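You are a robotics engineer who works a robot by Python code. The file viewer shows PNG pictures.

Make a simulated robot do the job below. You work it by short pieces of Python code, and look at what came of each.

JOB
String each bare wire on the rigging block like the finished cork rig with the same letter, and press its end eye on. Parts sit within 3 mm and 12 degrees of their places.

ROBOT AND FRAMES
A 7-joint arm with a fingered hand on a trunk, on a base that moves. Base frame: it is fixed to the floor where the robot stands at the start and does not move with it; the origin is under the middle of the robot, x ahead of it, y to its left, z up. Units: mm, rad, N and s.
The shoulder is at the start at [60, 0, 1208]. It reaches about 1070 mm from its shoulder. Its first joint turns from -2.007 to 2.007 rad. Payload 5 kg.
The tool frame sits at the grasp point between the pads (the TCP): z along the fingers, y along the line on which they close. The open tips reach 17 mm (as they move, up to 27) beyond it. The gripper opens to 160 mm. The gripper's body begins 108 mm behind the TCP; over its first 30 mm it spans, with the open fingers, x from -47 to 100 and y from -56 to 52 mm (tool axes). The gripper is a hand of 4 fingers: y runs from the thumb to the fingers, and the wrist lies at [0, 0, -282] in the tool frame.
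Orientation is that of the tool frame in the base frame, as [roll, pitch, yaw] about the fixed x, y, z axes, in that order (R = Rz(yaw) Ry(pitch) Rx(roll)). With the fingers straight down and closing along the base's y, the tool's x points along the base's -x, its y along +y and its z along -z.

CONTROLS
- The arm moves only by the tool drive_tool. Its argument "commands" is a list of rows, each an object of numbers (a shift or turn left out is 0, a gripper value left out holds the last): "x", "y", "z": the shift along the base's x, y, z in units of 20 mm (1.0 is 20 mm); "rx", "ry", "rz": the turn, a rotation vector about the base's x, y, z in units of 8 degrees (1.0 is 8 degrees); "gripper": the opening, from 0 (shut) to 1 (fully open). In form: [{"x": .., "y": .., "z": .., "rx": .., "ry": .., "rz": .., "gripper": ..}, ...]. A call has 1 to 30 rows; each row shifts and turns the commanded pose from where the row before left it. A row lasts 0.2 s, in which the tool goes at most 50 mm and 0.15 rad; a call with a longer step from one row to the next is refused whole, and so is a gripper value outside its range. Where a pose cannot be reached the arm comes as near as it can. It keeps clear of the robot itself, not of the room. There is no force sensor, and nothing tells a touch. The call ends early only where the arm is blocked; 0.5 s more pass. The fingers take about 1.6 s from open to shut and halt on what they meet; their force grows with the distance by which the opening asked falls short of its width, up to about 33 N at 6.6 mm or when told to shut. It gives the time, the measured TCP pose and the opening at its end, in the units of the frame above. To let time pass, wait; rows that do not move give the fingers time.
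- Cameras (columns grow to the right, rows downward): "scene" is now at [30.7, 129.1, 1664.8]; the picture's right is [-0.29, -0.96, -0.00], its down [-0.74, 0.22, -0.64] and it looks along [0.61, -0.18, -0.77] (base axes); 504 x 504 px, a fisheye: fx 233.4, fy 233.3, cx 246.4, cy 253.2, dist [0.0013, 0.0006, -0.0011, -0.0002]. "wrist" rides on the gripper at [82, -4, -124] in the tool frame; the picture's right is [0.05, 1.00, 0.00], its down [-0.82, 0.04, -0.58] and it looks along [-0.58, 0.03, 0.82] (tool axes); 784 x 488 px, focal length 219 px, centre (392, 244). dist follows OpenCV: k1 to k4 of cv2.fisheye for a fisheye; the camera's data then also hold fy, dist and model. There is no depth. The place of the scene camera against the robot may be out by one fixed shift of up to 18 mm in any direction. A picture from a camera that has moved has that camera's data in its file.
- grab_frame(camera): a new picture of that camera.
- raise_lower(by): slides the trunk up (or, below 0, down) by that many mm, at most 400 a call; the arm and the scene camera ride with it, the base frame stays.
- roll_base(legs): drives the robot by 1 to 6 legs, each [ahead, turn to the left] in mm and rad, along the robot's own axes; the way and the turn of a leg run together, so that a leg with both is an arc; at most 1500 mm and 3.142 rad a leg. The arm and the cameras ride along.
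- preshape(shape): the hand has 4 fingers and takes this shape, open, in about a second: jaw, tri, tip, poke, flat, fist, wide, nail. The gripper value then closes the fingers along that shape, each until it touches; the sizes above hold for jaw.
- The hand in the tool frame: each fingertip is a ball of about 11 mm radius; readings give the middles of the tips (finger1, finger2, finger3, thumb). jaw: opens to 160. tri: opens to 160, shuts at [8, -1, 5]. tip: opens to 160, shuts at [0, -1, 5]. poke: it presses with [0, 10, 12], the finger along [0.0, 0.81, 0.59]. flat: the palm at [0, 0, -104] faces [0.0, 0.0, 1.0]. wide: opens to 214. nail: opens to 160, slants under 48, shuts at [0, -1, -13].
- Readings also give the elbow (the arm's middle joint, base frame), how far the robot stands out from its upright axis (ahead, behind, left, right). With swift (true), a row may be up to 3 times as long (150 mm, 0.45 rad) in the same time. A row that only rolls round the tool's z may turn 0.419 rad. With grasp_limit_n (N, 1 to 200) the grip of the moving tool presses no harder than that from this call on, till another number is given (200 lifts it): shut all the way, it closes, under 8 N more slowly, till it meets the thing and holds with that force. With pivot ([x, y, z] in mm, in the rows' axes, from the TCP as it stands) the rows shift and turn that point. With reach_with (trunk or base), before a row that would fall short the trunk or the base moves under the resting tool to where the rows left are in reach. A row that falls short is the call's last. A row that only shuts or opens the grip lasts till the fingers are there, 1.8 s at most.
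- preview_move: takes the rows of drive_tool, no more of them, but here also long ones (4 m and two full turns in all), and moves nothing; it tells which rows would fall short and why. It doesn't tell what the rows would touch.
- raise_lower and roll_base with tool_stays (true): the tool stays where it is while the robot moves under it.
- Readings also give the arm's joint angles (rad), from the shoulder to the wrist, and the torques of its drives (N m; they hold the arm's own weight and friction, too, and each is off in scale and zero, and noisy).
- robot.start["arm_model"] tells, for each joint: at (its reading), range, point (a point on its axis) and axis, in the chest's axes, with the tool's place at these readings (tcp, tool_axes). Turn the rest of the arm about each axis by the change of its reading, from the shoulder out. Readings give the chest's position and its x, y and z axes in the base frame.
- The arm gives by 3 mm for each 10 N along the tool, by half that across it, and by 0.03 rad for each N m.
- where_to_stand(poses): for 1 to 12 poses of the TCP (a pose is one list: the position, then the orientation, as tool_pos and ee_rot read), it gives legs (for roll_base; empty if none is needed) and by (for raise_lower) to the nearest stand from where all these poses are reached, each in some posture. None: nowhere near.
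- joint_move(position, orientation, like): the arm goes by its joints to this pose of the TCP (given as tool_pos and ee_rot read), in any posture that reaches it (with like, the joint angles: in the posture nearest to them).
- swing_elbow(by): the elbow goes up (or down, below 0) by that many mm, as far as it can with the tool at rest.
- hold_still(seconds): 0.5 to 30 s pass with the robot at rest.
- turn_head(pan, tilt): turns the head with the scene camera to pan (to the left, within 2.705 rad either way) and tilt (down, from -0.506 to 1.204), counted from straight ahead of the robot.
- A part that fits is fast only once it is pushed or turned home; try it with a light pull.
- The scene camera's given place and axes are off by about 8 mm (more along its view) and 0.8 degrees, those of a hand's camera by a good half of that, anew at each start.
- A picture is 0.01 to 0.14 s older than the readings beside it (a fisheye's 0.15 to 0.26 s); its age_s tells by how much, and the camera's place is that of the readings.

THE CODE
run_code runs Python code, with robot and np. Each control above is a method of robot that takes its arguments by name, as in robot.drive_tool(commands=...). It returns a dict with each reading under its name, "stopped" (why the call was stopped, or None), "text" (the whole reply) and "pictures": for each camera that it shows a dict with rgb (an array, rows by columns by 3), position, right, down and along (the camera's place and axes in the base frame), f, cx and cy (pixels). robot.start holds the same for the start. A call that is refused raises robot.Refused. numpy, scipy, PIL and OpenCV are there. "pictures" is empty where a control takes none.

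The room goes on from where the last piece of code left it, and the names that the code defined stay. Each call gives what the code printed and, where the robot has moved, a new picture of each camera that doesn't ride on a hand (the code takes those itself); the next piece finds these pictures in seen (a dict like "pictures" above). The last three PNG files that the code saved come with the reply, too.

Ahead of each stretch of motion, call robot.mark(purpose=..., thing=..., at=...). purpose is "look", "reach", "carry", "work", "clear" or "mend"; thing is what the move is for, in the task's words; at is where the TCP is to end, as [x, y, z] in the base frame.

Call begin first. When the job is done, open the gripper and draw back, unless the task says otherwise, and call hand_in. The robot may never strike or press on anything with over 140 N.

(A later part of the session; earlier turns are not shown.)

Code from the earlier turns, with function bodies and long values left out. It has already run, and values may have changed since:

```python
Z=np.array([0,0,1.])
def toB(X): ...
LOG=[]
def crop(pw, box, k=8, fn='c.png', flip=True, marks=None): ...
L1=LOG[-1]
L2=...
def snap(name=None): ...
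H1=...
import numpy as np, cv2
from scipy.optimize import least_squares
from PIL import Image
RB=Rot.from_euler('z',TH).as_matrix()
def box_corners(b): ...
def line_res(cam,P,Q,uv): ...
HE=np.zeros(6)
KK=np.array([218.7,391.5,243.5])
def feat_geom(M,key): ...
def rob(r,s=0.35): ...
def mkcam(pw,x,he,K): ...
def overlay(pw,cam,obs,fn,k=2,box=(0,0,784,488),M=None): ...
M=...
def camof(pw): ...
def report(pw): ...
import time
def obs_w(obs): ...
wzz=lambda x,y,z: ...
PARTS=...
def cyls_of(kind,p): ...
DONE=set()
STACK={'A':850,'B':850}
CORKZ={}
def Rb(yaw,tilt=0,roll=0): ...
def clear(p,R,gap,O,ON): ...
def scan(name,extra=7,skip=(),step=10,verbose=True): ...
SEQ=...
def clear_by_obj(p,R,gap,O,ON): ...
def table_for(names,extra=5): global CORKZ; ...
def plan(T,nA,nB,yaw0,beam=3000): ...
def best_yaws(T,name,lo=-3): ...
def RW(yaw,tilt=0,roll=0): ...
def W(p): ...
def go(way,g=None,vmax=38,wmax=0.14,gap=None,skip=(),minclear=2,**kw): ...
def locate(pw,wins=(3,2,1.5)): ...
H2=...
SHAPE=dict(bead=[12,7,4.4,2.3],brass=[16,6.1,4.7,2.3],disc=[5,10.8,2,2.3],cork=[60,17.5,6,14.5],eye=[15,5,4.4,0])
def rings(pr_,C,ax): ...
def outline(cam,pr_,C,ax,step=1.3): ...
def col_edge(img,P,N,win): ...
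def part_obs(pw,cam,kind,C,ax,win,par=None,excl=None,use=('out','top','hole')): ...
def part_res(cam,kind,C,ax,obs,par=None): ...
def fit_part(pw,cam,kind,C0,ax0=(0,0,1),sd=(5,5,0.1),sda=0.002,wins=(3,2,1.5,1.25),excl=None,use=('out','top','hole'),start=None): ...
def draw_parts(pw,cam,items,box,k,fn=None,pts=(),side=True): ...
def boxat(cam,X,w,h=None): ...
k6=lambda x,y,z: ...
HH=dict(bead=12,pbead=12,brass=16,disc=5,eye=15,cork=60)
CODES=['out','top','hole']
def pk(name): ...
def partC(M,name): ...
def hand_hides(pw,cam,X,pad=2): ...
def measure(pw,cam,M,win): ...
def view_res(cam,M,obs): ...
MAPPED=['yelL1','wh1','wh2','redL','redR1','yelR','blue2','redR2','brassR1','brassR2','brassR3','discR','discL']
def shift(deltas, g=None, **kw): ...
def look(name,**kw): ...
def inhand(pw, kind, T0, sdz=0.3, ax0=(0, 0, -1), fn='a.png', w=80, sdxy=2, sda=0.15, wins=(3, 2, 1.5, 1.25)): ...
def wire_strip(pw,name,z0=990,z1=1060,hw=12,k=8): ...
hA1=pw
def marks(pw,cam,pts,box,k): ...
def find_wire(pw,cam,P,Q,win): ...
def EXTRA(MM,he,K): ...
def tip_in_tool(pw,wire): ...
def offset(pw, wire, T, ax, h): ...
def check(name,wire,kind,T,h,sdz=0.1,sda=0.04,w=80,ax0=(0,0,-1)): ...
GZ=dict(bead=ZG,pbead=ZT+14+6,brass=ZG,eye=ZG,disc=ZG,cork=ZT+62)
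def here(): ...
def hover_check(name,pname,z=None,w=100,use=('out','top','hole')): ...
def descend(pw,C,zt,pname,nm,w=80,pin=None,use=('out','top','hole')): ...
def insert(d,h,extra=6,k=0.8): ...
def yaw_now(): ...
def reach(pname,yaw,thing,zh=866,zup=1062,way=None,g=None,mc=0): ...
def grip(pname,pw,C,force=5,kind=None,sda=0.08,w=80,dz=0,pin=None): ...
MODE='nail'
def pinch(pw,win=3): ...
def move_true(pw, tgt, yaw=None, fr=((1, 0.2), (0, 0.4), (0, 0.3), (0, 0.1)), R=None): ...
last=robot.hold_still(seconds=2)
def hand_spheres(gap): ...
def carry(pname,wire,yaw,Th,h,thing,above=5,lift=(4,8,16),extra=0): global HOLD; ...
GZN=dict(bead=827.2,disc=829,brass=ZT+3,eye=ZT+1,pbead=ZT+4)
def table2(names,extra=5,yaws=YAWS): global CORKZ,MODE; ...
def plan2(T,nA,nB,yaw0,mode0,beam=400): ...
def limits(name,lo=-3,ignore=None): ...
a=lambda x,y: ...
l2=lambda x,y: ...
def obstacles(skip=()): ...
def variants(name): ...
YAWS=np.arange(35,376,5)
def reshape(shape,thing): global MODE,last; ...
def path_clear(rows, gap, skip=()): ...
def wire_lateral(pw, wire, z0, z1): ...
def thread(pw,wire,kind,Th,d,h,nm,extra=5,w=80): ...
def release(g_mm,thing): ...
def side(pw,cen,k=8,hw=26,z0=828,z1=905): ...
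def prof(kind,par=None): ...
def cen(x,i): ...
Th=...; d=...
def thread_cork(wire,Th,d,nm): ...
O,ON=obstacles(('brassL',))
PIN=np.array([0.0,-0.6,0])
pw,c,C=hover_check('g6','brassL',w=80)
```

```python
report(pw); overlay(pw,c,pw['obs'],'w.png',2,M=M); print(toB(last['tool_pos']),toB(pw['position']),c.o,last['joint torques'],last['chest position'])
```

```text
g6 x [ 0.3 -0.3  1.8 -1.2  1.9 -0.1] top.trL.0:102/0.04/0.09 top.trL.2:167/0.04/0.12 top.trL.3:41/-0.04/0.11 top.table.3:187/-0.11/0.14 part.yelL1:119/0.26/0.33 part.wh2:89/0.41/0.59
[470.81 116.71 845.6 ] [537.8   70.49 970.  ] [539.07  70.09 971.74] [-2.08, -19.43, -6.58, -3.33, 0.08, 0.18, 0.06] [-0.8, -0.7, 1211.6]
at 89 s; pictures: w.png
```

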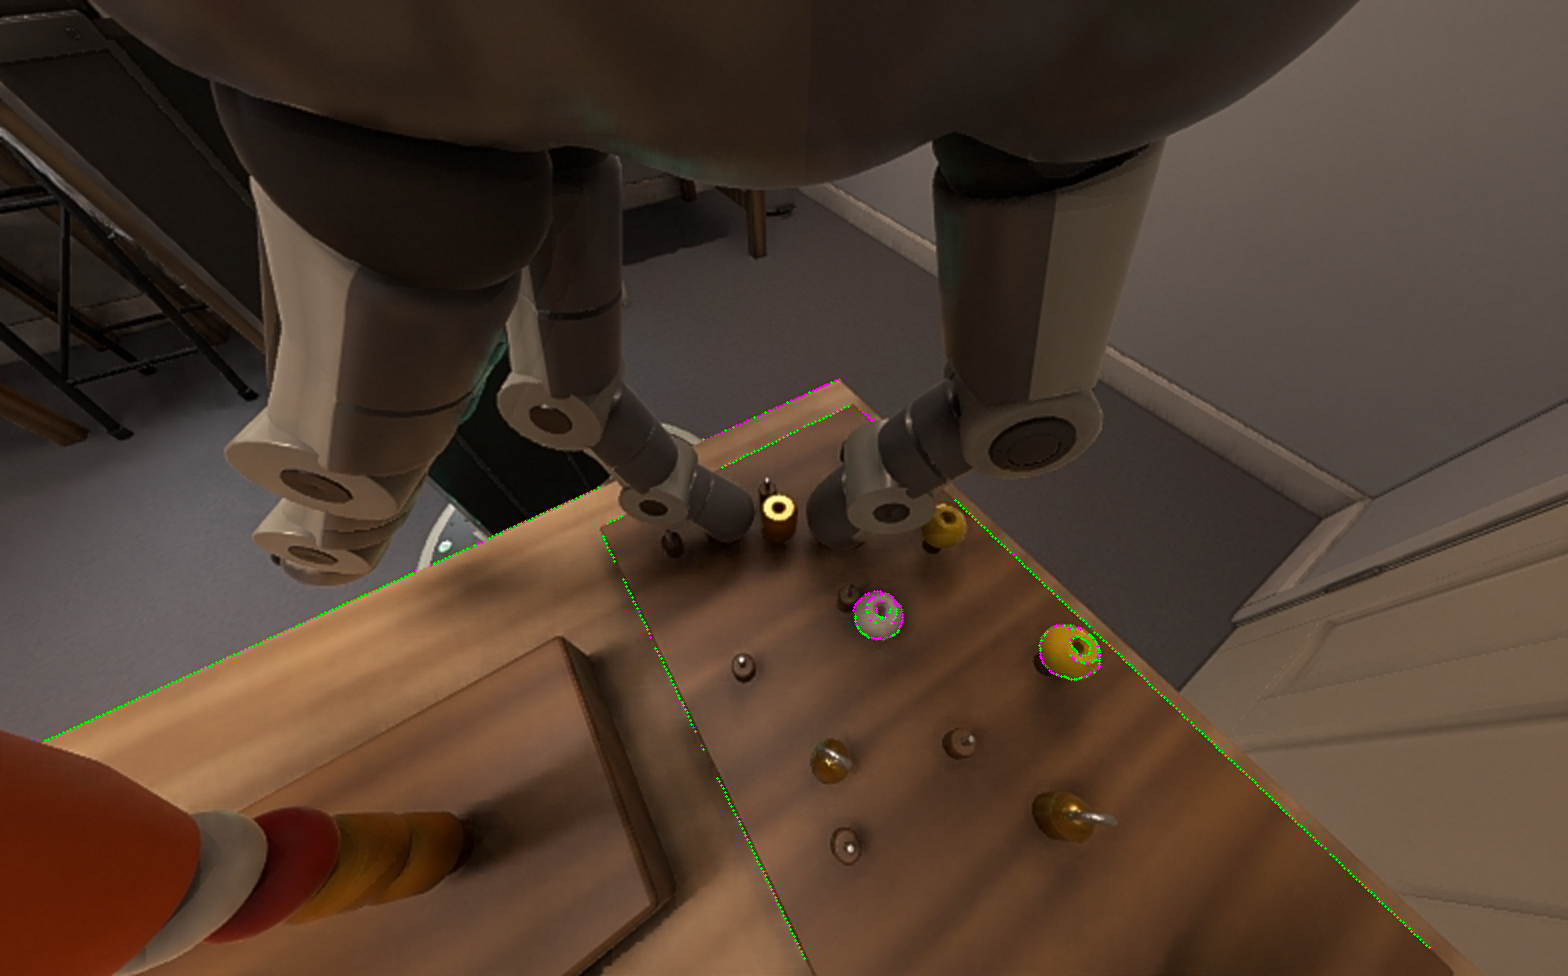

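```python
src8=r'''
def feat_res(cam,M,k,uv):
    if k[0]=='part':
        ob=[(c,uv[uv[:,4]==i,:2],uv[uv[:,4]==i,2:4]) for i,c in enumerate(CODES) if (uv[:,4]==i).any()]
        r=part_res(cam,pk(k[1]),partC(M,k[1]),Z,ob); n=(uv[:,4]==0).sum(); r[:n]-=0.85*r[:n].mean(); return r
    if k[0]=='pt': return (cam.pr(M[k[1]])-uv).ravel()
    P,Q=feat_geom(M,k); r=line_res(cam,P,Q,uv)
    if k[0]=='wire': return r
    b=M[k[1]]; n=np.cross(P-cam.o,Q-cam.o); s=np.sign(n@(np.r_[b[:2],P[2]]-cam.o))   # + inside
    C=box_corners(b); i=k[2]; e=C[(i+1)%4]-C[i]; vis=(cam.o[:2]-C[i])@np.array([e[1],-e[0]])>0
    pol=-1 if (k[1]=='table' or (k[0]=='top' and vis)) else 1
    return r-s*pol*M['eb'][0]
def view_res(cam,M,obs): return [feat_res(cam,M,k,uv) for k,uv in obs.items()]
def deps(k):
    if k[0]=='part': return [k[1],'trL','ped']
    if k[0] in('pt','wire'): return [k[1]]
    return list({k[1],'table','eb'})
def ba(views,wins=(1.5,),iters=4):
    global HE,KK
    names=list(M.keys()); off={};i=0
    for n in names: off[n]=i;i+=len(M[n])
    nm=i; m0=np.concatenate([M[n] for n in names]); N=nm+9+6*len(views); e=1e-3
    def un(x): return {n:x[off[n]:off[n]+len(M[n])] for n in names},x[nm:nm+6],x[nm+6:nm+9]
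    def fp(x):
        MM,he,K=un(x)
        return np.concatenate([(x[:nm]-m0)/15,he[:3]/3.5,he[3:]/7,(K-[218.7,391.5,243.5])/0.3,[(MM['trL'][5]-MM['trR'][5])/0.05],(MM['trL'][3:5]-MM['trR'][3:5])/0.1,MM['eb']/0.3]+[np.ravel(a) for a in EXTRA(MM,he,K)])
    x=np.r_[m0,HE,KK,np.concatenate([q['x'] for q in views])]
    global MODE
    keep=MODE
    for win in wins:
        for q in views:
            MODE=q.get('mode','tip'); q['obs']=measure(q,mkcam(q,q['x'],HE,KK),M,win)
        MODE=keep
        for it in range(iters):
            H=np.zeros((N,N));g=np.zeros(N); MM,he,K=un(x); cost=0
            for vi,q in enumerate(views):
                o=nm+9+6*vi; xv=x[o:o+6]; I=np.eye(6)*e
                c0=mkcam(q,xv,he,K); cams=[mkcam(q,xv+I[j],he,K) for j in range(6)]+[mkcam(q,xv,he+I[j],K) for j in range(6)]+[mkcam(q,xv,he,K+I[j,:3]) for j in range(3)]
                for k,uv in q['obs'].items():
                    r=feat_res(c0,MM,k,uv); cols=[feat_res(cc,MM,k,uv) for cc in cams]; idx=list(range(o,o+6))+list(range(nm,nm+9))
                    for n in deps(k):
                        for j in range(len(MM[n])):
                            if k[0]=='part' and n=='trL' and j!=5: continue
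                            M2=dict(MM); M2[n]=MM[n].copy(); M2[n][j]+=e; cols.append(feat_res(c0,M2,k,uv)); idx.append(off[n]+j)
                    J=(np.array(cols)-r).T/e; w=(obs_w({k:uv})/0.2)**2/(1+(r/0.35)**2)
                    H[np.ix_(idx,idx)]+=J.T@(J*w[:,None]); g[idx]+=J.T@(w*r); cost+=w@r**2
                pr_=1/np.array([.9,.9,.9,1.6,1.6,1.6])**2; H[o:o+6,o:o+6]+=np.diag(pr_); g[o:o+6]+=pr_*xv
            r=fp(x); J=np.zeros((len(r),nm+9))
            for j in range(nm+9): y=x.copy();y[j]+=e;J[:,j]=(fp(y)-r)/e
            H[:nm+9,:nm+9]+=J.T@J; g[:nm+9]+=J.T@r
            x=x-np.linalg.solve(H,g)
        MM,HE,KK=un(x); HE=HE.copy();KK=KK.copy()
        for n in names: M[n]=MM[n].copy()
        for vi,q in enumerate(views): q['x']=x[nm+9+6*vi:nm+15+6*vi].copy()
    return un(np.sqrt(np.diag(np.linalg.inv(H))))
'''
open('vis8.py','w').write(src8); exec(src8)
M['eb']=np.array([0.]); Mold={k:v.copy() for k,v in M.items()}; HEold=HE.copy()
byname={q['name']:q for q in LOG}
for n in ('n1','n2','n3','t3','t3c'): byname[n]['mode']='nail'; byname[n]['gone']=set(byname[n]['gone'])|{'redL'}
M['yelL2']=np.array([506.3,158.9]);M['brassL']=np.array([469.9,115.3]); MAPPED+=['yelL2','brassL']
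VIEWS=[LOG[1],L1,L2,H1,H2,hA1]+[byname[n] for n in ('g1','rA1','h2','g2','t2b','rA2','h3','g3','n2','t3','rA3','g4','t4','h5','g5','t5','rA5','h6b','g6')]
t0=time.time();sd=ba(VIEWS,(1.5,1.5),3);print(time.time()-t0)
for k in M: print(k,M[k],M[k]-Mold.get(k,M[k]),sd[0][k])
print(HE,HEold,sd[1],KK)
for q in VIEWS: print(q['name'],q['x'],camof(q).tp-RB.T@q['cmd'][0])
```

```text
8.212196111679077
trL [540.5  119.78  -3.65 109.68  61.08 827.65] [-0.41 -0.04  0.77  0.08 -0.08 -0.25] [0.29 0.32 1.11 0.12 0.08 0.47]
trR [ 538.92 -212.51   -4.54  109.68   61.27  827.65] [-0.12 -0.06  0.38  0.13  0.06 -0.24] [0.32 0.31 1.09 0.12 0.07 0.47]
table [655.76  15.53  -4.16 249.57 301.24 820.15] [-0.26 -0.06  0.33  0.31  0.09 -0.65] [10.61 10.61  1.07 10.61 10.61  0.48]
wA [504.79   3.88 504.92   3.63] [-0.22  0.12 -0.12 -0.01] [0.28 0.28 0.26 0.28]
wB [504.65 -95.85 504.75 -95.95] [-0.12 -0.03  0.02 -0.1 ] [0.26 0.27 0.27 0.28]
tip0 [-0.11 90.63  6.05] [-0.08 -0.1   0.01] [0.26 0.28 0.31]
tip1 [ -0.31 -92.94   4.09] [-0.06 -0.03 -0.05] [0.25 0.27 0.31]
tip2 [-0.11 22.94  6.18] [-0.07 -0.12 -0.03] [0.37 0.22 0.53]
tip3 [  0.09 -25.57   4.09] [-0.08 -0.12 -0.04] [0.35 0.21 0.52]
yelL1 [555.94 158.62] [-0.49 -0.18] [0.33 0.36]
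wh1 [555.81 118.42] [-0.52 -0.09] [0.31 0.34]
wh2 [516.06 122.53] [-0.69  0.07] [0.3  0.33]
redL [460.6   90.51] [-0.3  -0.08] [0.29 0.32]
redR1 [ 570.51 -160.11] [-0.23 -0.01] [0.3 0.3]
yelR [ 579.41 -198.49] [-0.25 -0.06] [0.32 0.31]
blue2 [ 486.76 -246.98] [-0.41 -0.1 ] [0.34 0.33]
redR2 [ 568.66 -232.81] [-0.2  -0.08] [0.34 0.33]
brassR1 [ 460.9 -186.5] [-0.38 -0.  ] [0.31 0.31]
brassR2 [ 475.29 -216.4 ] [-0.5   0.16] [0.32 0.31]
brassR3 [ 540.85 -203.28] [-0.21  0.06] [0.31 0.31]
discR [ 532.17 -245.98] [-0.27 -0.14] [0.34 0.33]
discL [605.48  71.62] [-0.61 -0.25] [0.31 0.32]
ped [8.02] [0.02] [0.05]
tA [ 504.93    3.63 1026.55] [-0.12 -0.01 -0.34] [0.26 0.28 0.6 ]
tB [ 504.74  -95.95 1026.57] [ 0.02 -0.09 -0.33] [0.27 0.28 0.61]
cA [504.79   3.87 849.01] [-0.22  0.12 -0.41] [0.28 0.28 1.01]
cB [504.65 -95.85 849.01] [-0.12 -0.04 -0.41] [0.26 0.27 1.01]
eb [0.01] [0.01] [0.02]
yelL2 [505.84 158.74] [0. 0.] [0.32 0.36]
brassL [469.39 114.81] [0. 0.] [0.29 0.33]
[ 0.25  0.12 -0.49  7.1  -5.75  8.24] [ 0.43  0.53 -0.56  7.71 -5.58  8.51] [0.25 0.23 0.42 0.47 0.66 1.08] [218.59 391.07 243.58]
tip [ 0.23 -0.09  0.14 -0.09 -0.4  -0.09] [ 0.82 -0.42  0.13]
L1 [-0.16  0.51  0.03 -1.28  0.27 -1.22] [ 0.28  0.97 -1.95]
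L2 [-0.96  0.31 -0.17 -0.03  0.54  0.26] [-1.08  0.2  -0.03]
H1 [-0.34 -0.87 -0.08 -0.02 -1.08 -1.16] [-0.39 -0.94 -0.62]
H2 [-0.42  0.   -0.16  0.01 -1.71  0.33] [-0.23 -1.11 -0.39]
hA1 [ 0.45 -0.67 -0.62  0.8   0.07  0.67] [ 1.2  -0.88 -1.67]
g1 [-0.24  0.3   0.35 -0.62 -1.33 -1.03] [ 0.83 -0.54  0.94]
rA1 [ 0.01 -0.46 -0.14 -0.62 -0.65 -0.33] [ 0.95 -0.93  0.08]
h2 [-0.39  0.81  0.15  0.15  2.17 -0.83] [0.72 0.01 0.  ]
g2 [ 0.    0.38  0.11 -0.3   0.91  0.19] [ 0.32 -0.11  0.61]
t2b [ 0.29  0.6   0.22 -0.29  0.16 -0.05] [ 1.53  0.69 -0.86]
rA2 [ 0.73  0.52 -0.51 -2.21  1.56  0.13] [ 1.   -0.38  0.09]
h3 [ 0.17  0.13 -0.18  0.88 -0.18  1.12] [ 0.49 -0.69 -0.39]
g3 [ 0.74 -0.42  0.04  1.07 -0.05  2.  ] [ 0.71 -0.2  -0.  ]
n2 [ 0.25 -0.15 -0.1   1.58 -0.38  2.21] [ 1.26 -0.38  0.28]
t3 [-0.18 -0.23 -0.72 -1.28 -2.63 -0.5 ] [ 1.05  0.26 -0.44]
rA3 [-0.28  0.36 -0.1  -0.77 -2.72 -1.03] [0.69 0.31 0.17]
g4 [-0.18 -0.48  0.12 -0.77  1.52  0.06] [ 0.49 -0.76  0.4 ]
t4 [ 0.6  -0.46 -0.68 -0.59 -0.64 -0.36] [ 1.34 -0.3  -0.54]
h5 [-0.25  0.59  0.09 -0.01  1.97 -0.6 ] [-0.08  0.42 -0.64]
g5 [-0.23 -0.41  0.46  1.42  1.1   0.39] [-0.13 -0.34 -0.5 ]
t5 [ 0.24  1.39 -0.56 -0.24 -0.22 -0.51] [ 1.16  0.3  -0.43]
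rA5 [ 0.75 -0.05 -0.37 -0.2  -0.58 -0.76] [ 1.64 -0.95  0.43]
h6b [-0.69 -1.03  1.27 -0.59  0.21  0.48] [-0.76 -2.4   1.47]
g6 [-0.14 -0.59  1.42 -0.54  1.84  0.35] [ 0.44 -1.08  2.16]
at 89 s; pictures: none, as the robot has not moved
```

```python
ZT=827.65
for n in MAPPED: PARTS[n]=(PARTS[n][0],partC(M,n))
WIRE={'A':M['tA'][:2],'B':M['tB'][:2]}
PEGS=[(u,v) for u in (455.6,505.5,555.4) for v in (78.8,118.7,158.6)]+[(u,v) for u in (454.2,504.0,553.9) for v in (-170.6,-210.6,-250.5)]
_snap=snap
def snap(name=None):
    pw=_snap(name); pw['mode']=MODE; return pw
pw=byname['g6']; c=camof(pw); C=PARTS['brassL'][1]; print(c.tR.T@(C-c.tp))
Th,axh=grip('brassL',pw,C,force=5,sda=0.015,dz=0.8)
if 10<last['finger_gap']<14 and carry('brassL','B',110,Th,16,'brass weight for wire B'):
    pw,c,Th,axh,d=check('t6','B','brass',Th,16,sda=0.012); print(wire_lateral(pw,'B',985,1016)[:3]); report(pw)
```

```text
[-0.15  1.12 11.1 ]
gap 9.9 [0.1, 14.5, 5.7] [-0.4, -17.6, 3.6]
tool [470.32 115.65 847.09] -cmd [1.56 0.05 1.71] rot-cmd [5.88 0.56 1.93] x [ 0.   -0.24  1.2  -0.44  0.38 -0.1 ] sd [0.07 0.06 0.08 1.01 0.92 0.81]
expected [-0.27  1.29 11.44]
in hand [-0.49 -0.84 11.42] axis [-0. -0. -1.] tilt deg 0.3 res 0.35 74
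at 91 s; pictures: scene, b.png
```

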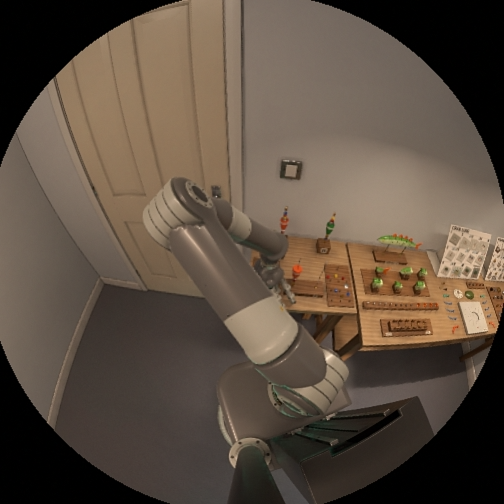

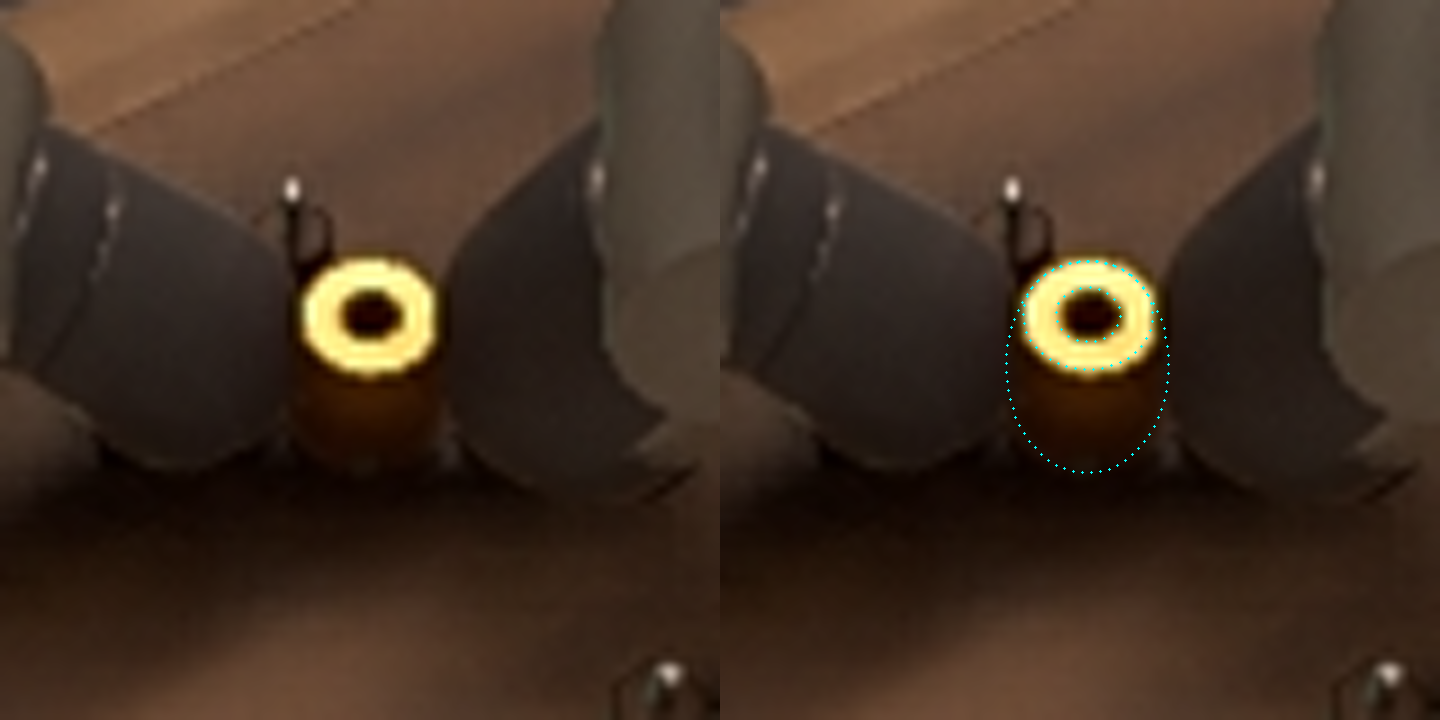

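```python
if carry('brassL','B',110,Th,16,'brass weight for wire B'):
    pw,c,Th,axh,d=check('t6','B','brass',Th,16,sda=0.012); print(wire_lateral(pw,'B',985,1016)[:3]); report(pw)
```

```text
17 (np.float64(11.415612933135556), 'camera', 'wireA', array([469., 113., 908.])) every row is in reach
tcpB [ 503.12  -97.   1052.68] rot [-3.136, 0.001, -1.634] gap 9.6 q [-0.361, 0.738, -1.344, 2.025, 0.478, 1.286, 1.468] t 94.6
tool [ 504.49  -98.18 1052.31] -cmd [ 1.36 -1.18 -0.37] rot-cmd [ 4.65 -2.91  1.67] x [ 0.6  -0.78 -0.3   1.87  0.97 -0.02] sd [0.13 0.24 0.13 0.81 0.57 0.44]
in hand [-0.57 -0.93 11.43] axis [ 0.01 -0.   -1.  ] tilt deg 0.6 res 0.21 71
offset [-0.45  1.22 -5.23] in tool [-1.28  0.03  5.23] gap 9.6
(0.08306842094964025, 0.021805418556794694, 0.03475324875721611)
t6 x [ 0.6 -0.8 -0.3  1.9  1.  -0. ] top.trL.0:28/0.19/0.19 bot.trL.0:31/-0.03/0.11 top.trL.1:19/0.16/0.16 top.trL.2:9/-0.13/0.13 top.trL.3:22/0.10/0.13 top.trR.0:22/0.28/0.28 top.trR.1:29/0.13/0.21 top.trR.2:60/0.54/0.54 top.trR.3:59/0.11/0.15 top.table.0:19/-0.38/0.38 top.table.3:120/0.01/0.07 wire.wA:9/-0.00/0.11 wire.wB:30/-0.35/0.99
at 95 s; pictures: scene, a.png
```

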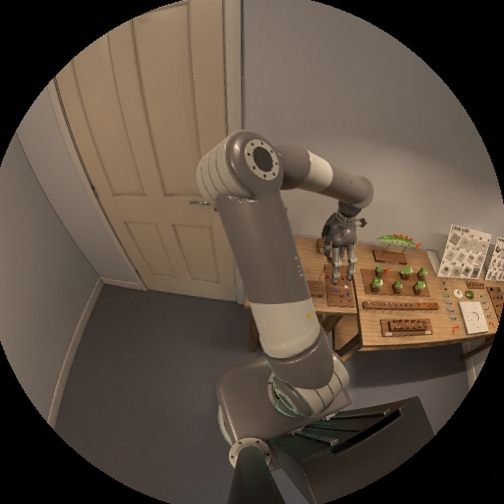

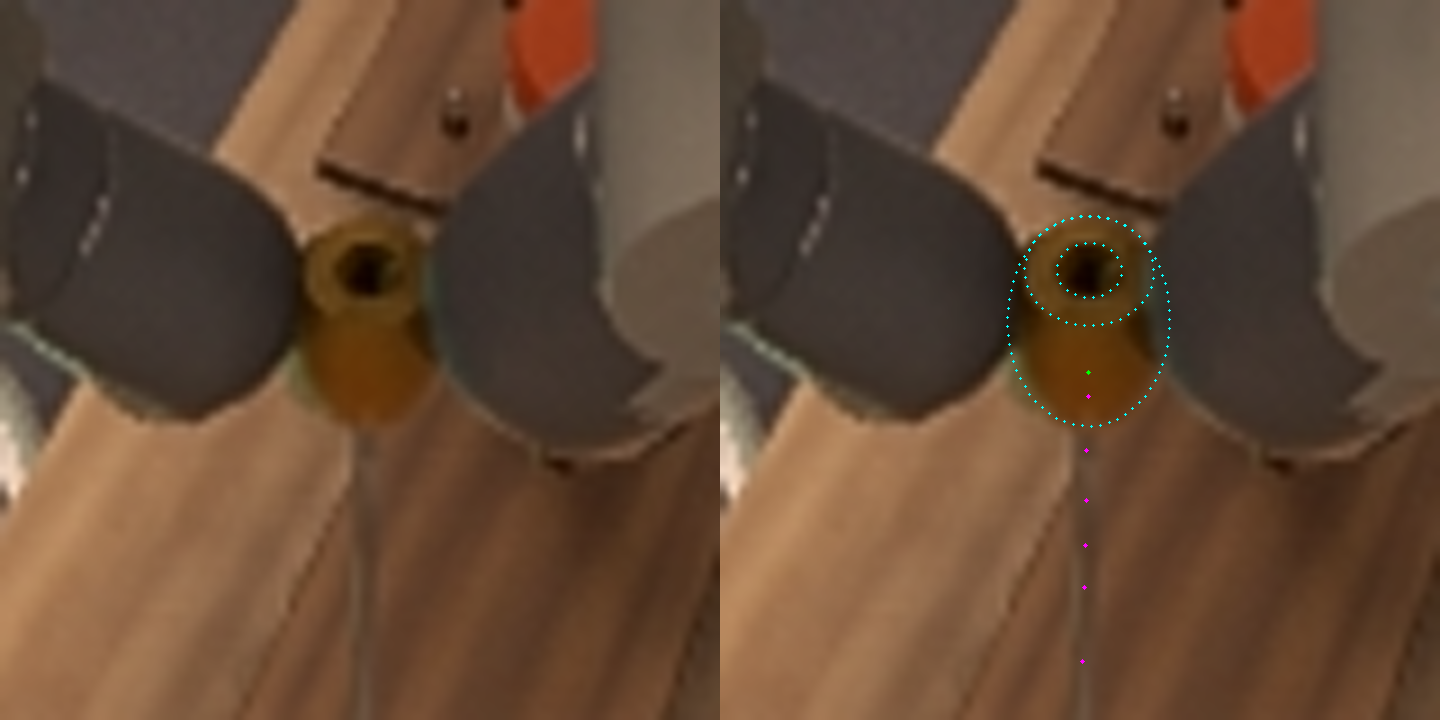

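```python
ok=thread(pw,'B','brass',Th,d,16,'t6',extra=5)
PLAN_FULL=True
T=table2([n for n in PARTS if n not in DONE],yaws=YAWS); PLAN_FULL=False
for k in T:
    if k[0]=='blue1': T[k]['axis']=np.where((np.abs(YAWS-90)<13)|(np.abs(YAWS-270)<13),99,-9)
c_,pl=plan2(T,5,1,110,'tip',3000);print(c_)
for x in pl: print(x)
limits('blue2',-1,ignore=[]);limits('brassR2',1,ignore=[]);limits('discL',1,ignore=[]);limits('blue1',1,ignore=[])
```

```text
lateral 0.08 0.02 d [-0.4   1.24 -5.23]
tool [ 504.02  -95.96 1026.68] -cmd [1.22 0.05 0.22] rot-cmd [ 4.27 -2.53  2.6 ] x [ 0.16  0.26 -0.08  1.57  0.92 -0.61] sd [0.11 0.18 0.11 0.71 0.54 0.37]
in hand [-0.39 -0.43 11.43] axis [ 0.02 -0.04 -1.  ] tilt deg 2.9 res 0.14 68
offset [ 0.79 -0.62 20.4 ] in tool [  0.8   -0.61 -20.4 ] gap 9.6
threaded
10.708718745817325
('B', 'blue1', 'nail', 0, 90, 4.6)
('A', 'discR', 'nail', -7, 315, 1.1)
('A', 'yelL2', 'nail', 0, 315, 6.4)
('A', 'redR2', 'nail', 0, 265, 4.3)
('A', 'blue2', 'nail', -3, 315, 1.0)
('B', 'brassR2', 'tip', -4, 315, 4.1)
('B', 'yelL1', 'tip', 0, 315, 12.4)
('B', 'green', 'tip', 0, 315, 33.4)
('A', 'eye2', 'tip', 0, 320, 2.7)
('B', 'wh2', 'nail', -3, 225, 2.4)
('B', 'discL', 'nail', 0, 225, 2.4)
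('B', 'redR1', 'nail', -3, 170, 1.1)
('B', 'yelR', 'nail', 0, 170, 6.2)
('B', 'eye1', 'nail', 0, 185, 9.2)
('blue2', 'nail', 0) 125:-0.7(peg) 315:-0.2(peg)
('blue2', 'nail', -3) 125:-0.6(peg) 310:0.8(peg) 315:1.0(peg)
('brassR2', 'tip', 0) 160:1.6(blue1) 165:2.9(blue2) 345:1.2(blue2)
('brassR2', 'nail', 0) 
('brassR2', 'nail', -3) 165:1.5(peg)
('brassR2', 'tip', -4) 160:1.4(blue1) 165:2.9(blue1) 170:2.1(blue2)
('discL', 'nail', 0) 225:2.4(rig)
('discL', 'nail', -3) 225:2.5(rig)
('discL', 'nail', -7) 70:3.7(peg) 75:2.5(peg) 80:1.9(peg) 85:2.1(peg)
('blue1', 'nail', 0) 85:1.4(peg) 90:4.6(peg) 95:2.0(peg)
('blue1', 'nail', -3) 90:3.7(peg)
at 96 s; pictures: scene, a.png, thr.png
```

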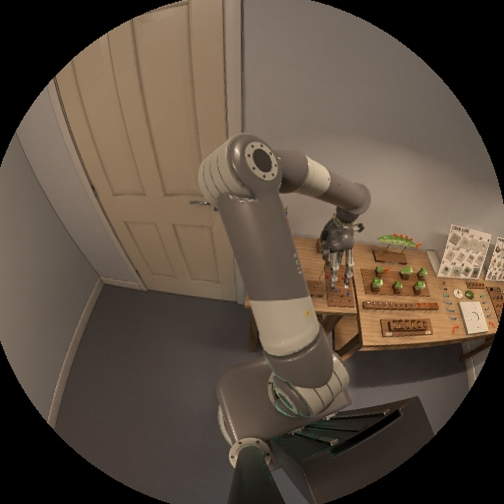

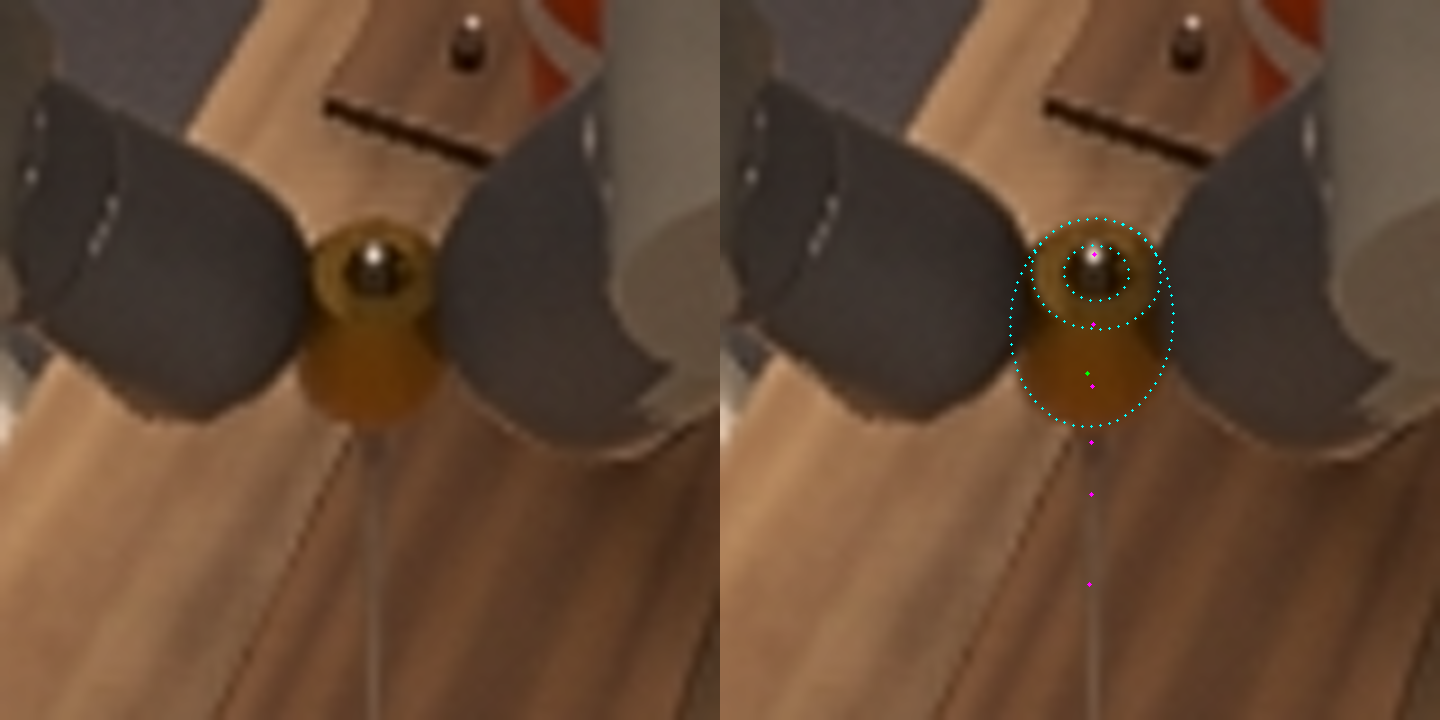

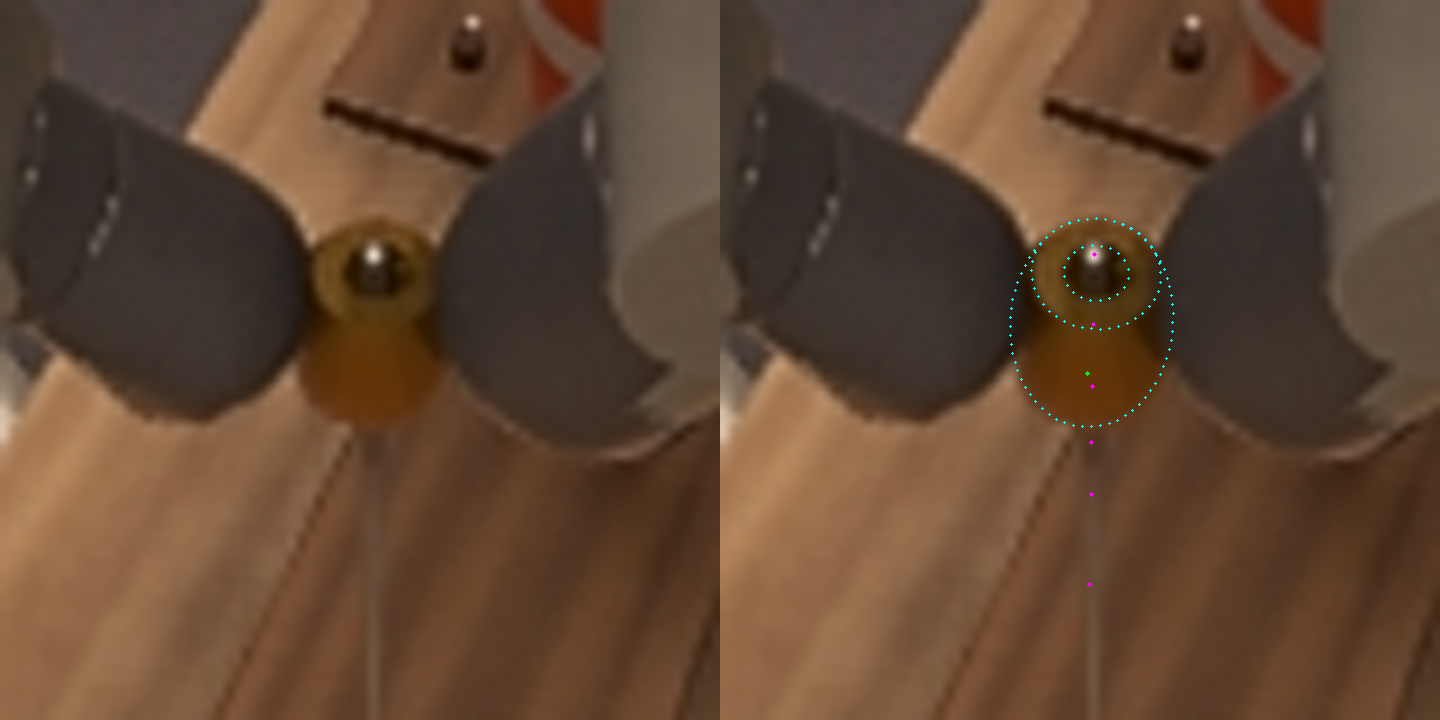

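```python
byname={q['name']:q for q in LOG}
vs=[byname[n] for n in ('L1','H2','g1','l1','h2','g2','h5','g5')]
C0=np.array([502,-191,ZT+7])
def axv(a,e): return np.array([np.sin(a)*np.cos(e),-np.cos(a)*np.cos(e),np.sin(e)])
keep=MODE; MODE='tip'
best=None
for a0 in (-0.5,0,0.5):
    x=np.r_[C0[:2],a0,0]
    for win in (2.5,1.5,1.5,1.2):
        ob=[part_obs(q,camof(q),'bead',np.r_[x[:2],C0[2]],axv(*x[2:]),win,excl=lambda p,N:hand_hides(q,camof(q),camof(q).ray(p),1) if q['gap']<60 else np.zeros(len(p),bool),use=('out',)) for q in vs]
        def f(y):
            out=[]
            for q,o in zip(vs,ob):
                r=part_res(camof(q),'bead',np.r_[y[:2],C0[2]],axv(*y[2:]),o)
                if len(r): out.append(rob(r-0.7*r.mean(),0.4))
            return np.concatenate(out)
        s_=least_squares(f,x); x=s_.x
    print(a0,x[:2],np.degrees(x[2:]),s_.cost,len(s_.fun))
    if best is None or s_.cost<best[0]: best=(s_.cost,x)
x=best[1]; MODE=keep
ims=[draw_parts(q,camof(q),[('bead',np.r_[x[:2],C0[2]],axv(*x[2:]))],boxat(camof(q),C0,32),12,None) for q in vs]
Image.fromarray(np.vstack([np.hstack(ims[i:i+2]) for i in (0,2,4,6)])).save('a.png')
```

```text
-0.5 [ 500.56 -189.81] [-15.66 -10.07] 13.062393013865893 320
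0 [ 500.57 -189.8 ] [-15.33 -10.3 ] 13.416879054760335 322
0.5 [ 500.63 -189.76] [56.47  1.48] 15.60965831520533 324
at 96 s; pictures: a.png
```

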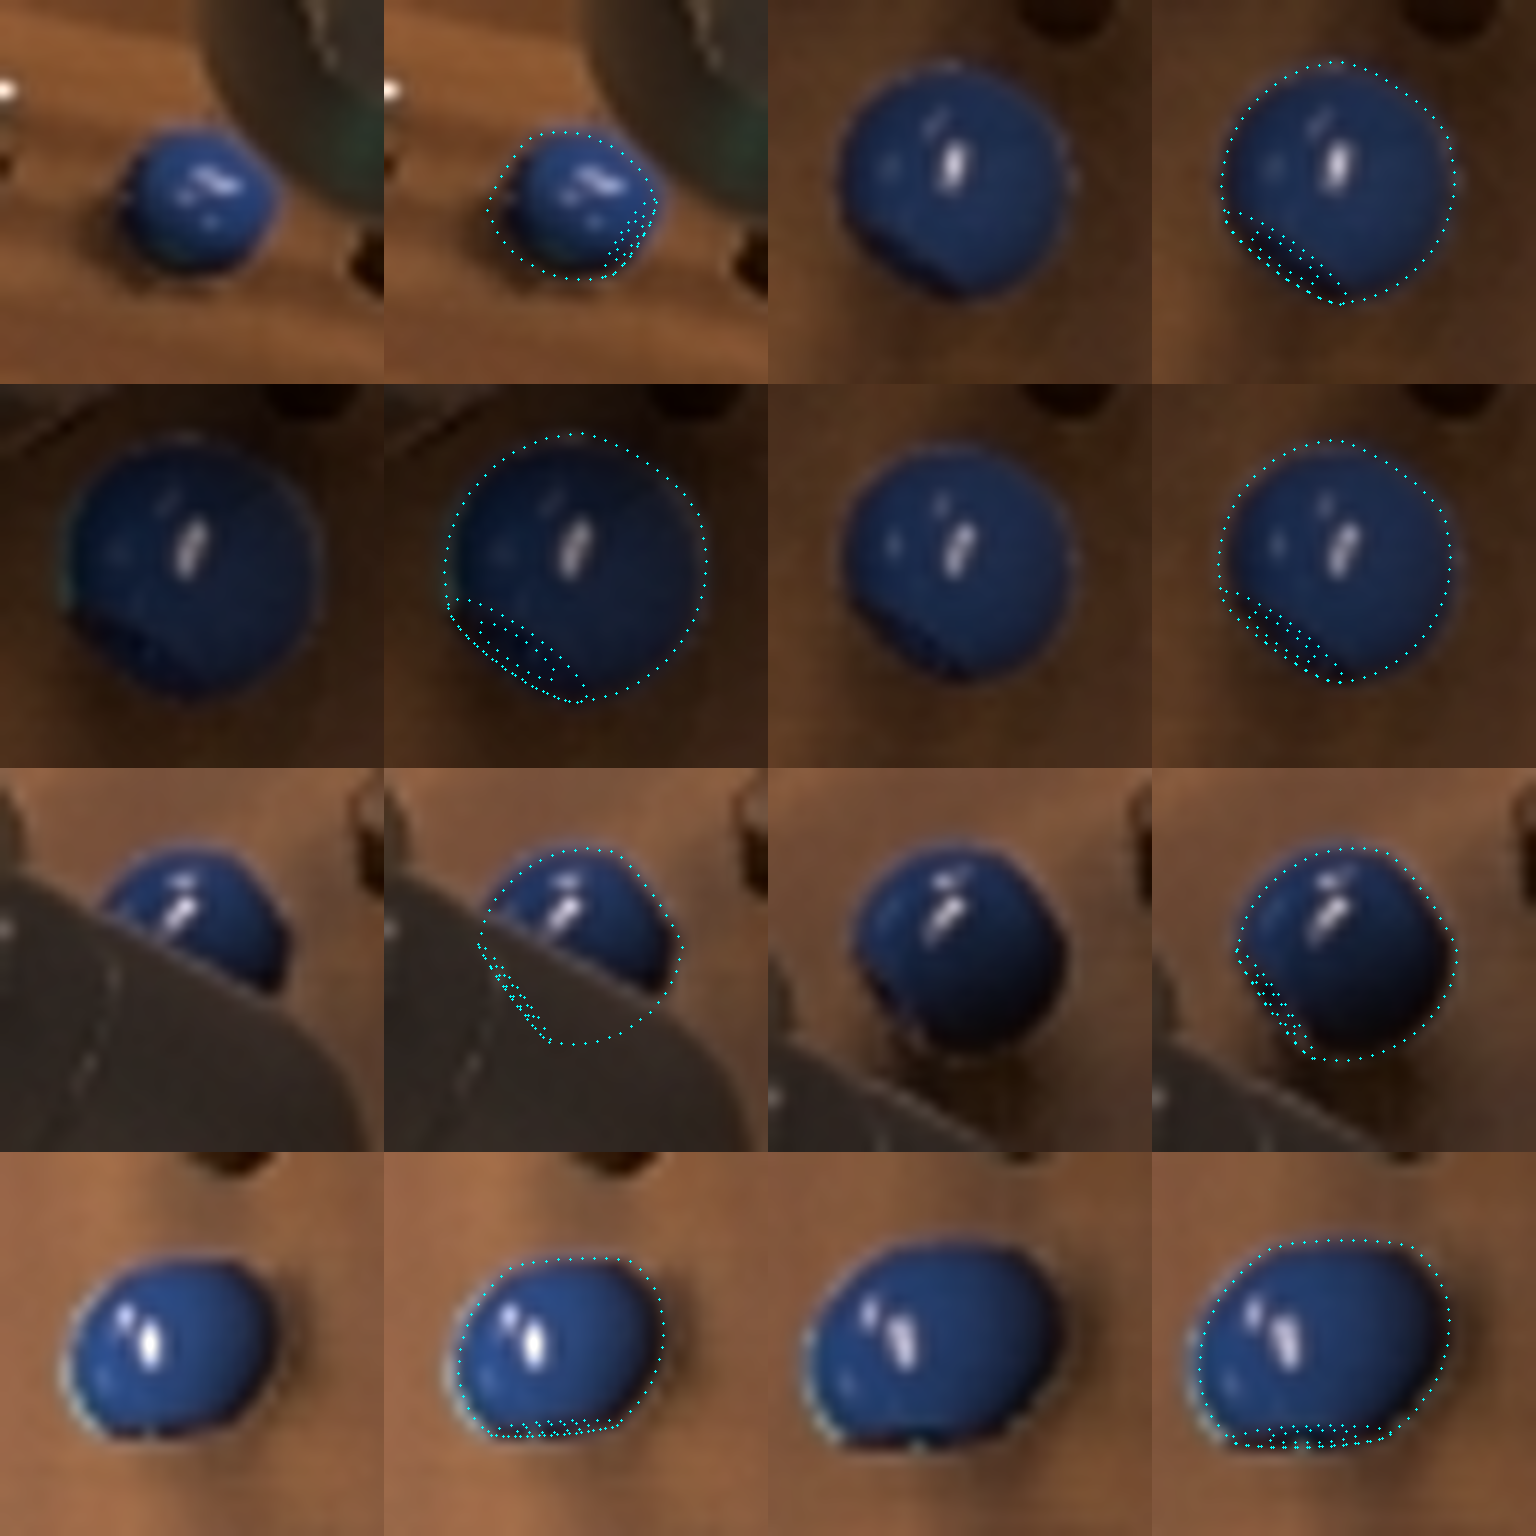

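```python
BLUE1=x.copy(); PARTS['blue1']=('bead',np.r_[x[:2],ZT+7])
SEQ['A'][8]='blue1'; SEQ['B'][1]='blue2'
def variants(name):
    kind=PARTS[name][0]; out=[]
    if kind not in('bead','disc'): out.append(('tip',0,GZ[kind]))
    if kind!='cork': out+=[('nail',0,GZN[kind]),('nail',-3,GZN[kind]+0.3)]
    if kind=='disc': out+=[('nail',-6,829.0),('nail',-8.5,829.5)]
    if kind in('brass','eye','pbead'): out+=[('tip',-4,GZ[kind]+0.5)]
    return out
PLAN_FULL=True; T=table2([n for n in PARTS if n not in DONE],yaws=YAWS); PLAN_FULL=False
for k in T:
    if k[0]=='blue1': T[k]['axis']=np.where((YAWS>=70)&(YAWS<=90),99,-9)
c_,pl=plan2(T,5,1,110,'tip',3000);print(c_)
for x in pl: print(x)
MODE='nail'; O,ON=obstacles(('blue2',)); P=PARTS['blue2'][1]
for roll in (0,-2,-3,-4):
    print(roll,[(y,round(float(min(clear(np.r_[P[:2],827.2-0.1*roll],Rb(y,0,roll),g,O,ON)[0] for g in (10.5,15.5))),1)) for y in list(range(120,136,3))+list(range(304,322,2))])
MODE='tip'
```

```text
10.69930498464192
('A', 'discL', 'nail', -8.5, 95, 3.6)
('A', 'yelL2', 'nail', 0, 125, 7.5)
('A', 'redR1', 'nail', -3, 170, 1.1)
('A', 'blue1', 'nail', 0, 90, 4.9)
('B', 'blue2', 'nail', -3, 315, 1.0)
('B', 'brassR2', 'tip', -4, 315, 4.1)
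('B', 'yelL1', 'tip', 0, 315, 12.4)
('B', 'green', 'tip', 0, 315, 33.4)
('A', 'eye2', 'tip', 0, 320, 2.7)
('B', 'wh2', 'nail', -3, 225, 2.4)
('B', 'discR', 'nail', -8.5, 345, 3.6)
('B', 'redR2', 'nail', 0, 265, 4.3)
('B', 'yelR', 'nail', 0, 190, 5.6)
('B', 'eye1', 'nail', 0, 190, 5.9)
0 [(120, -2.1), (123, -1.3), (126, -0.8), (129, -3.8), (132, -5.7), (135, -6.3), (304, -11.3), (306, -8.6), (308, -5.0), (310, -1.0), (312, 0.8), (314, 0.4), (316, -0.9), (318, -2.0), (320, -6.0)]
-2 [(120, -2.1), (123, -1.3), (126, -0.5), (129, -2.0), (132, -3.3), (135, -3.4), (304, -8.6), (306, -6.6), (308, -2.9), (310, 0.6), (312, 1.2), (314, 1.1), (316, -0.0), (318, -1.9), (320, -5.8)]
-3 [(120, -2.1), (123, -1.3), (126, -0.5), (129, -0.7), (132, -2.4), (135, -2.5), (304, -6.4), (306, -5.0), (308, -1.9), (310, 0.8), (312, 1.2), (314, 1.5), (316, 0.4), (318, -1.7), (320, -5.1)]
-4 [(120, -2.1), (123, -1.3), (126, -0.4), (129, 0.2), (132, -1.3), (135, -1.7), (304, -4.2), (306, -3.2), (308, -0.6), (310, 0.8), (312, 1.3), (314, 1.7), (316, 0.9), (318, -1.0), (320, -4.1)]
at 96 s; pictures: none, as the robot has not moved
```

```python
def sideview(pw,cen,k=14,hw=16,z0=818,z1=845):
    cam=camof(pw); d=np.r_[cen[:2],0]-cam.o; d[2]=0; L=np.linalg.norm(d); d/=L; r=np.cross(d,Z)
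    xs=np.arange(-hw*k,hw*k)/k; zs=np.arange(z1*k,z0*k,-1)/k
    uv=cam.pr(np.r_[cen[:2],0]+xs[None,:,None]*r+zs[:,None,None]*Z).astype(np.float32); im=cv2.remap(pw['rgb'],uv[...,0],uv[...,1],cv2.INTER_CUBIC)
    cv2.putText(im,'%s el %.0f d %.0f'%(pw['name'],np.degrees(np.arctan2(cam.o[2]-cen[2],L)),np.linalg.norm(cam.o-cen)),(4,14),0,0.5,(0,255,255),1)
    for z in range(z0+2,z1,5): cv2.putText(im,'-%d'%z,(0,int((z1-z)*k)+4),0,0.35,(0,255,255),1)
    return im
dl=PARTS['discL'][1];dr=PARTS['discR'][1]
row1=np.hstack([sideview(byname[n],dl) for n in ('L1','g1','H2')])
row2=np.hstack([sideview(L2,np.array([747,-155,1008.]),z0=998,z1=1025),sideview(L2,np.array([747,56,992.]),z0=982,z1=1009),sideview(byname['g5'],np.array([747,56,992.]),z0=982,z1=1009)])
Image.fromarray(np.vstack([row1,row2])).save('a.png')
for nm,ns in (('discR',('H2','g1','l1','h2','g2','h5','g5','L1')),('discL',('H1','L1','H2','g1','h4','g4','h6b','rA5'))):
    x=np.r_[PARTS[nm][1][:2],ZT+5,10.95,2]; vs=[byname[n] for n in ns]
    gp=lambda y:(np.r_[y[:2],y[2]-2.5],Z,[5,y[3],y[4],2.5])
    for win in (1.5,1.5,1.2):
        ob=[part_obs(q,camof(q),'disc',gp(x)[0],Z,win,gp(x)[2],excl=lambda p,N:hand_hides(q,camof(q),camof(q).ray(p),1) if q['gap']<60 else np.zeros(len(p),bool)) if camof(q).depth(gp(x)[0])>30 else [] for q in vs]
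        x=least_squares(lambda y:np.concatenate([rob(part_res(camof(q),'disc',gp(y)[0],Z,o,gp(y)[2]),0.4) for q,o in zip(vs,ob) if o]),x).x
    print(nm,x,[sum(len(a[1]) for a in o) for o in ob])
```

```text
discR [ 532.21 -245.96  832.44   10.8     1.14] [119, 139, 116, 80, 91, 62, 74, 37]
discL [605.49  71.68 832.17  10.9    0.88] [111, 33, 0, 7, 73, 84, 0, 44]
at 96 s; pictures: a.png
```

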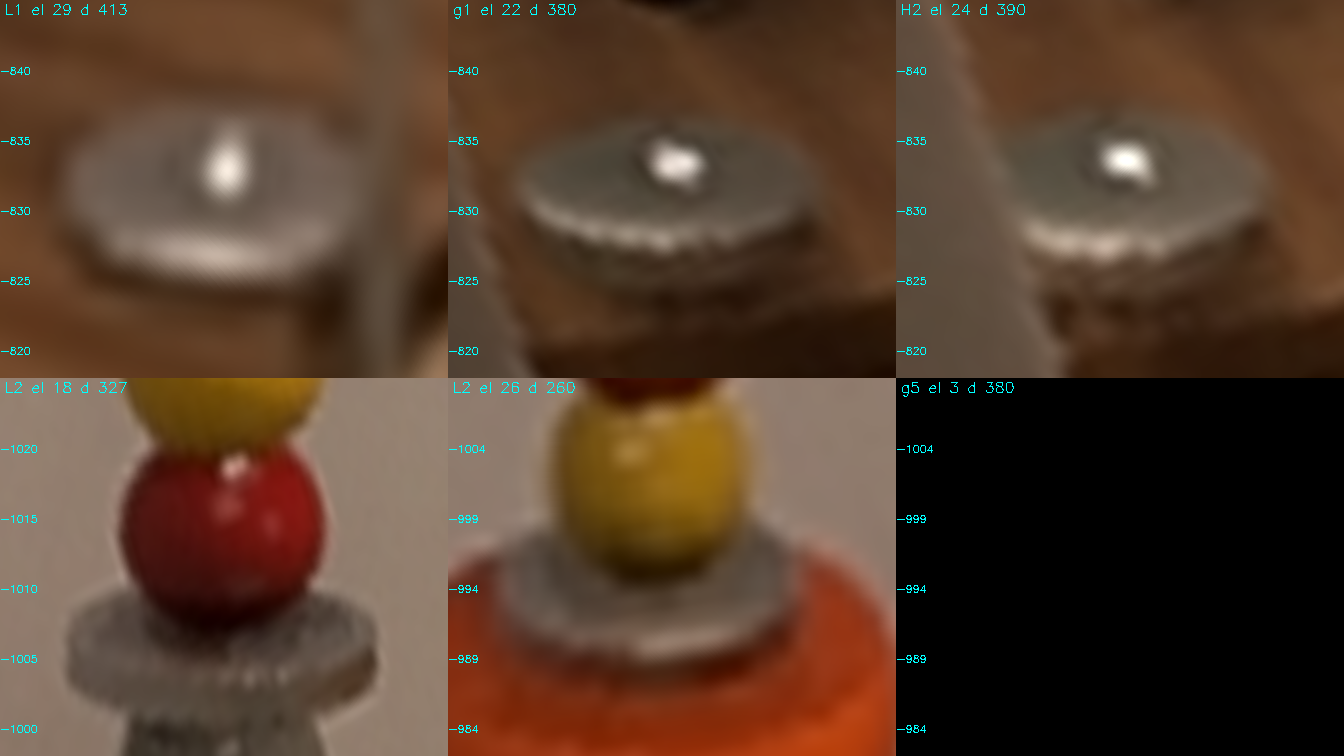

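```python
SHAPE['disc']=[4.8,10.85,1.2,2.5]; HH['disc']=4.8
def fine(name,z0,gaps,rolls,yaws,mode='nail',lo=1.5,tilt=0):
    global MODE
    keep=MODE; MODE=mode; O,ON=obstacles((name,)); P=PARTS[name][1]
    if PARTS[name][0]=='pbead':
        k=np.linalg.norm(O[:,:2]-P[:2],axis=1)>3; O=O[k];ON=[n for n,a in zip(ON,k) if a]
    for roll in rolls:
        out=[]
        for y in yaws:
            c=min([clear(np.r_[P[:2],z0-0.1*roll],Rb(y,tilt,roll),g,O,ON) for g in gaps],key=lambda a:a[0])
            if c[0]>lo: out.append('%d:%.1f(%s-%s)'%(y,c[0],c[1][:3],c[2]))
        print(name,roll,' '.join(out))
    MODE=keep
STACK['B']=865
fine('discL',827.7,(17,24),(0,-3,-5,-6),range(30,376,3),lo=0.5)
```

```text
discL 0 222:1.1(thu-eye1)
discL -3 225:0.5(spl-rig)
discL -5 72:0.9(fin-peg)
discL -6 69:0.9(spl-yelL2) 72:1.8(fin-peg) 75:1.1(fin-peg) 78:0.8(fin-peg) 84:0.6(fin-peg) 87:1.0(fin-peg)
at 96 s; pictures: none, as the robot has not moved
```

```python
DONE.add('blue2'); STACK['B']=877
T2={k:v for k,v in T.items() if k[0]!='blue2' and not(k[0]=='discL' and k[2]<-4)}
c_,pl=plan2(T2,5,2,315,'nail',3000);print(c_)
for x in pl: print(x)
fine('brassR2',846.7,(11,17),(0,),range(30,376,4),'tip',lo=2); fine('brassR2',831,(11,17),(0,-3),range(30,376,4),'nail',lo=1)
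DONE.discard('blue2'); STACK['B']=865
fine('blue2',827.2,(10.5,15.5),(-2,-3,-4),range(306,320,1),lo=0.5)
```

```text
8.346699192439123
('A', 'discR', 'nail', -8.5, 345, 3.6)
('A', 'yelL2', 'nail', 0, 325, 9.6)
('A', 'redR2', 'nail', 0, 265, 4.3)
('A', 'blue1', 'nail', 0, 90, 4.9)
('B', 'brassR2', 'tip', 0, 195, 5.8)
('B', 'yelL1', 'tip', 0, 285, 8.1)
('B', 'green', 'tip', 0, 290, 25.5)
('A', 'eye2', 'tip', 0, 320, 2.7)
('B', 'wh2', 'nail', -3, 225, 2.4)
('B', 'discL', 'nail', 0, 225, 2.4)
('B', 'redR1', 'nail', -3, 170, 1.1)
('B', 'yelR', 'nail', 0, 185, 7.9)
('B', 'eye1', 'nail', 0, 185, 9.2)
brassR2 0 30:2.1(fin-peg) 166:2.3(thu-blue1) 190:2.3(spl-lure) 194:5.7(thu-peg) 198:4.6(thu-peg) 202:3.5(thu-peg) 206:2.4(thu-peg) 346:2.4(spl-wireB)
brassR2 0 
brassR2 -3 166:1.3(thu-blue1) 186:1.2(thu-peg)
blue2 -2 310:0.6(spl-redR1) 311:0.9(fin-peg) 312:1.2(fin-peg) 313:1.4(fin-peg) 314:1.1(fin-peg) 315:0.5(fin-peg)
blue2 -3 310:0.8(fin-peg) 311:1.0(fin-peg) 312:1.2(fin-peg) 313:1.5(fin-peg) 314:1.5(fin-peg) 315:1.0(fin-peg)
blue2 -4 309:0.6(fin-peg) 310:0.8(fin-peg) 311:1.1(fin-peg) 312:1.3(fin-peg) 313:1.5(fin-peg) 314:1.7(fin-peg) 315:1.4(fin-peg) 316:0.9(fin-peg)
at 96 s; pictures: none, as the robot has not moved
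```

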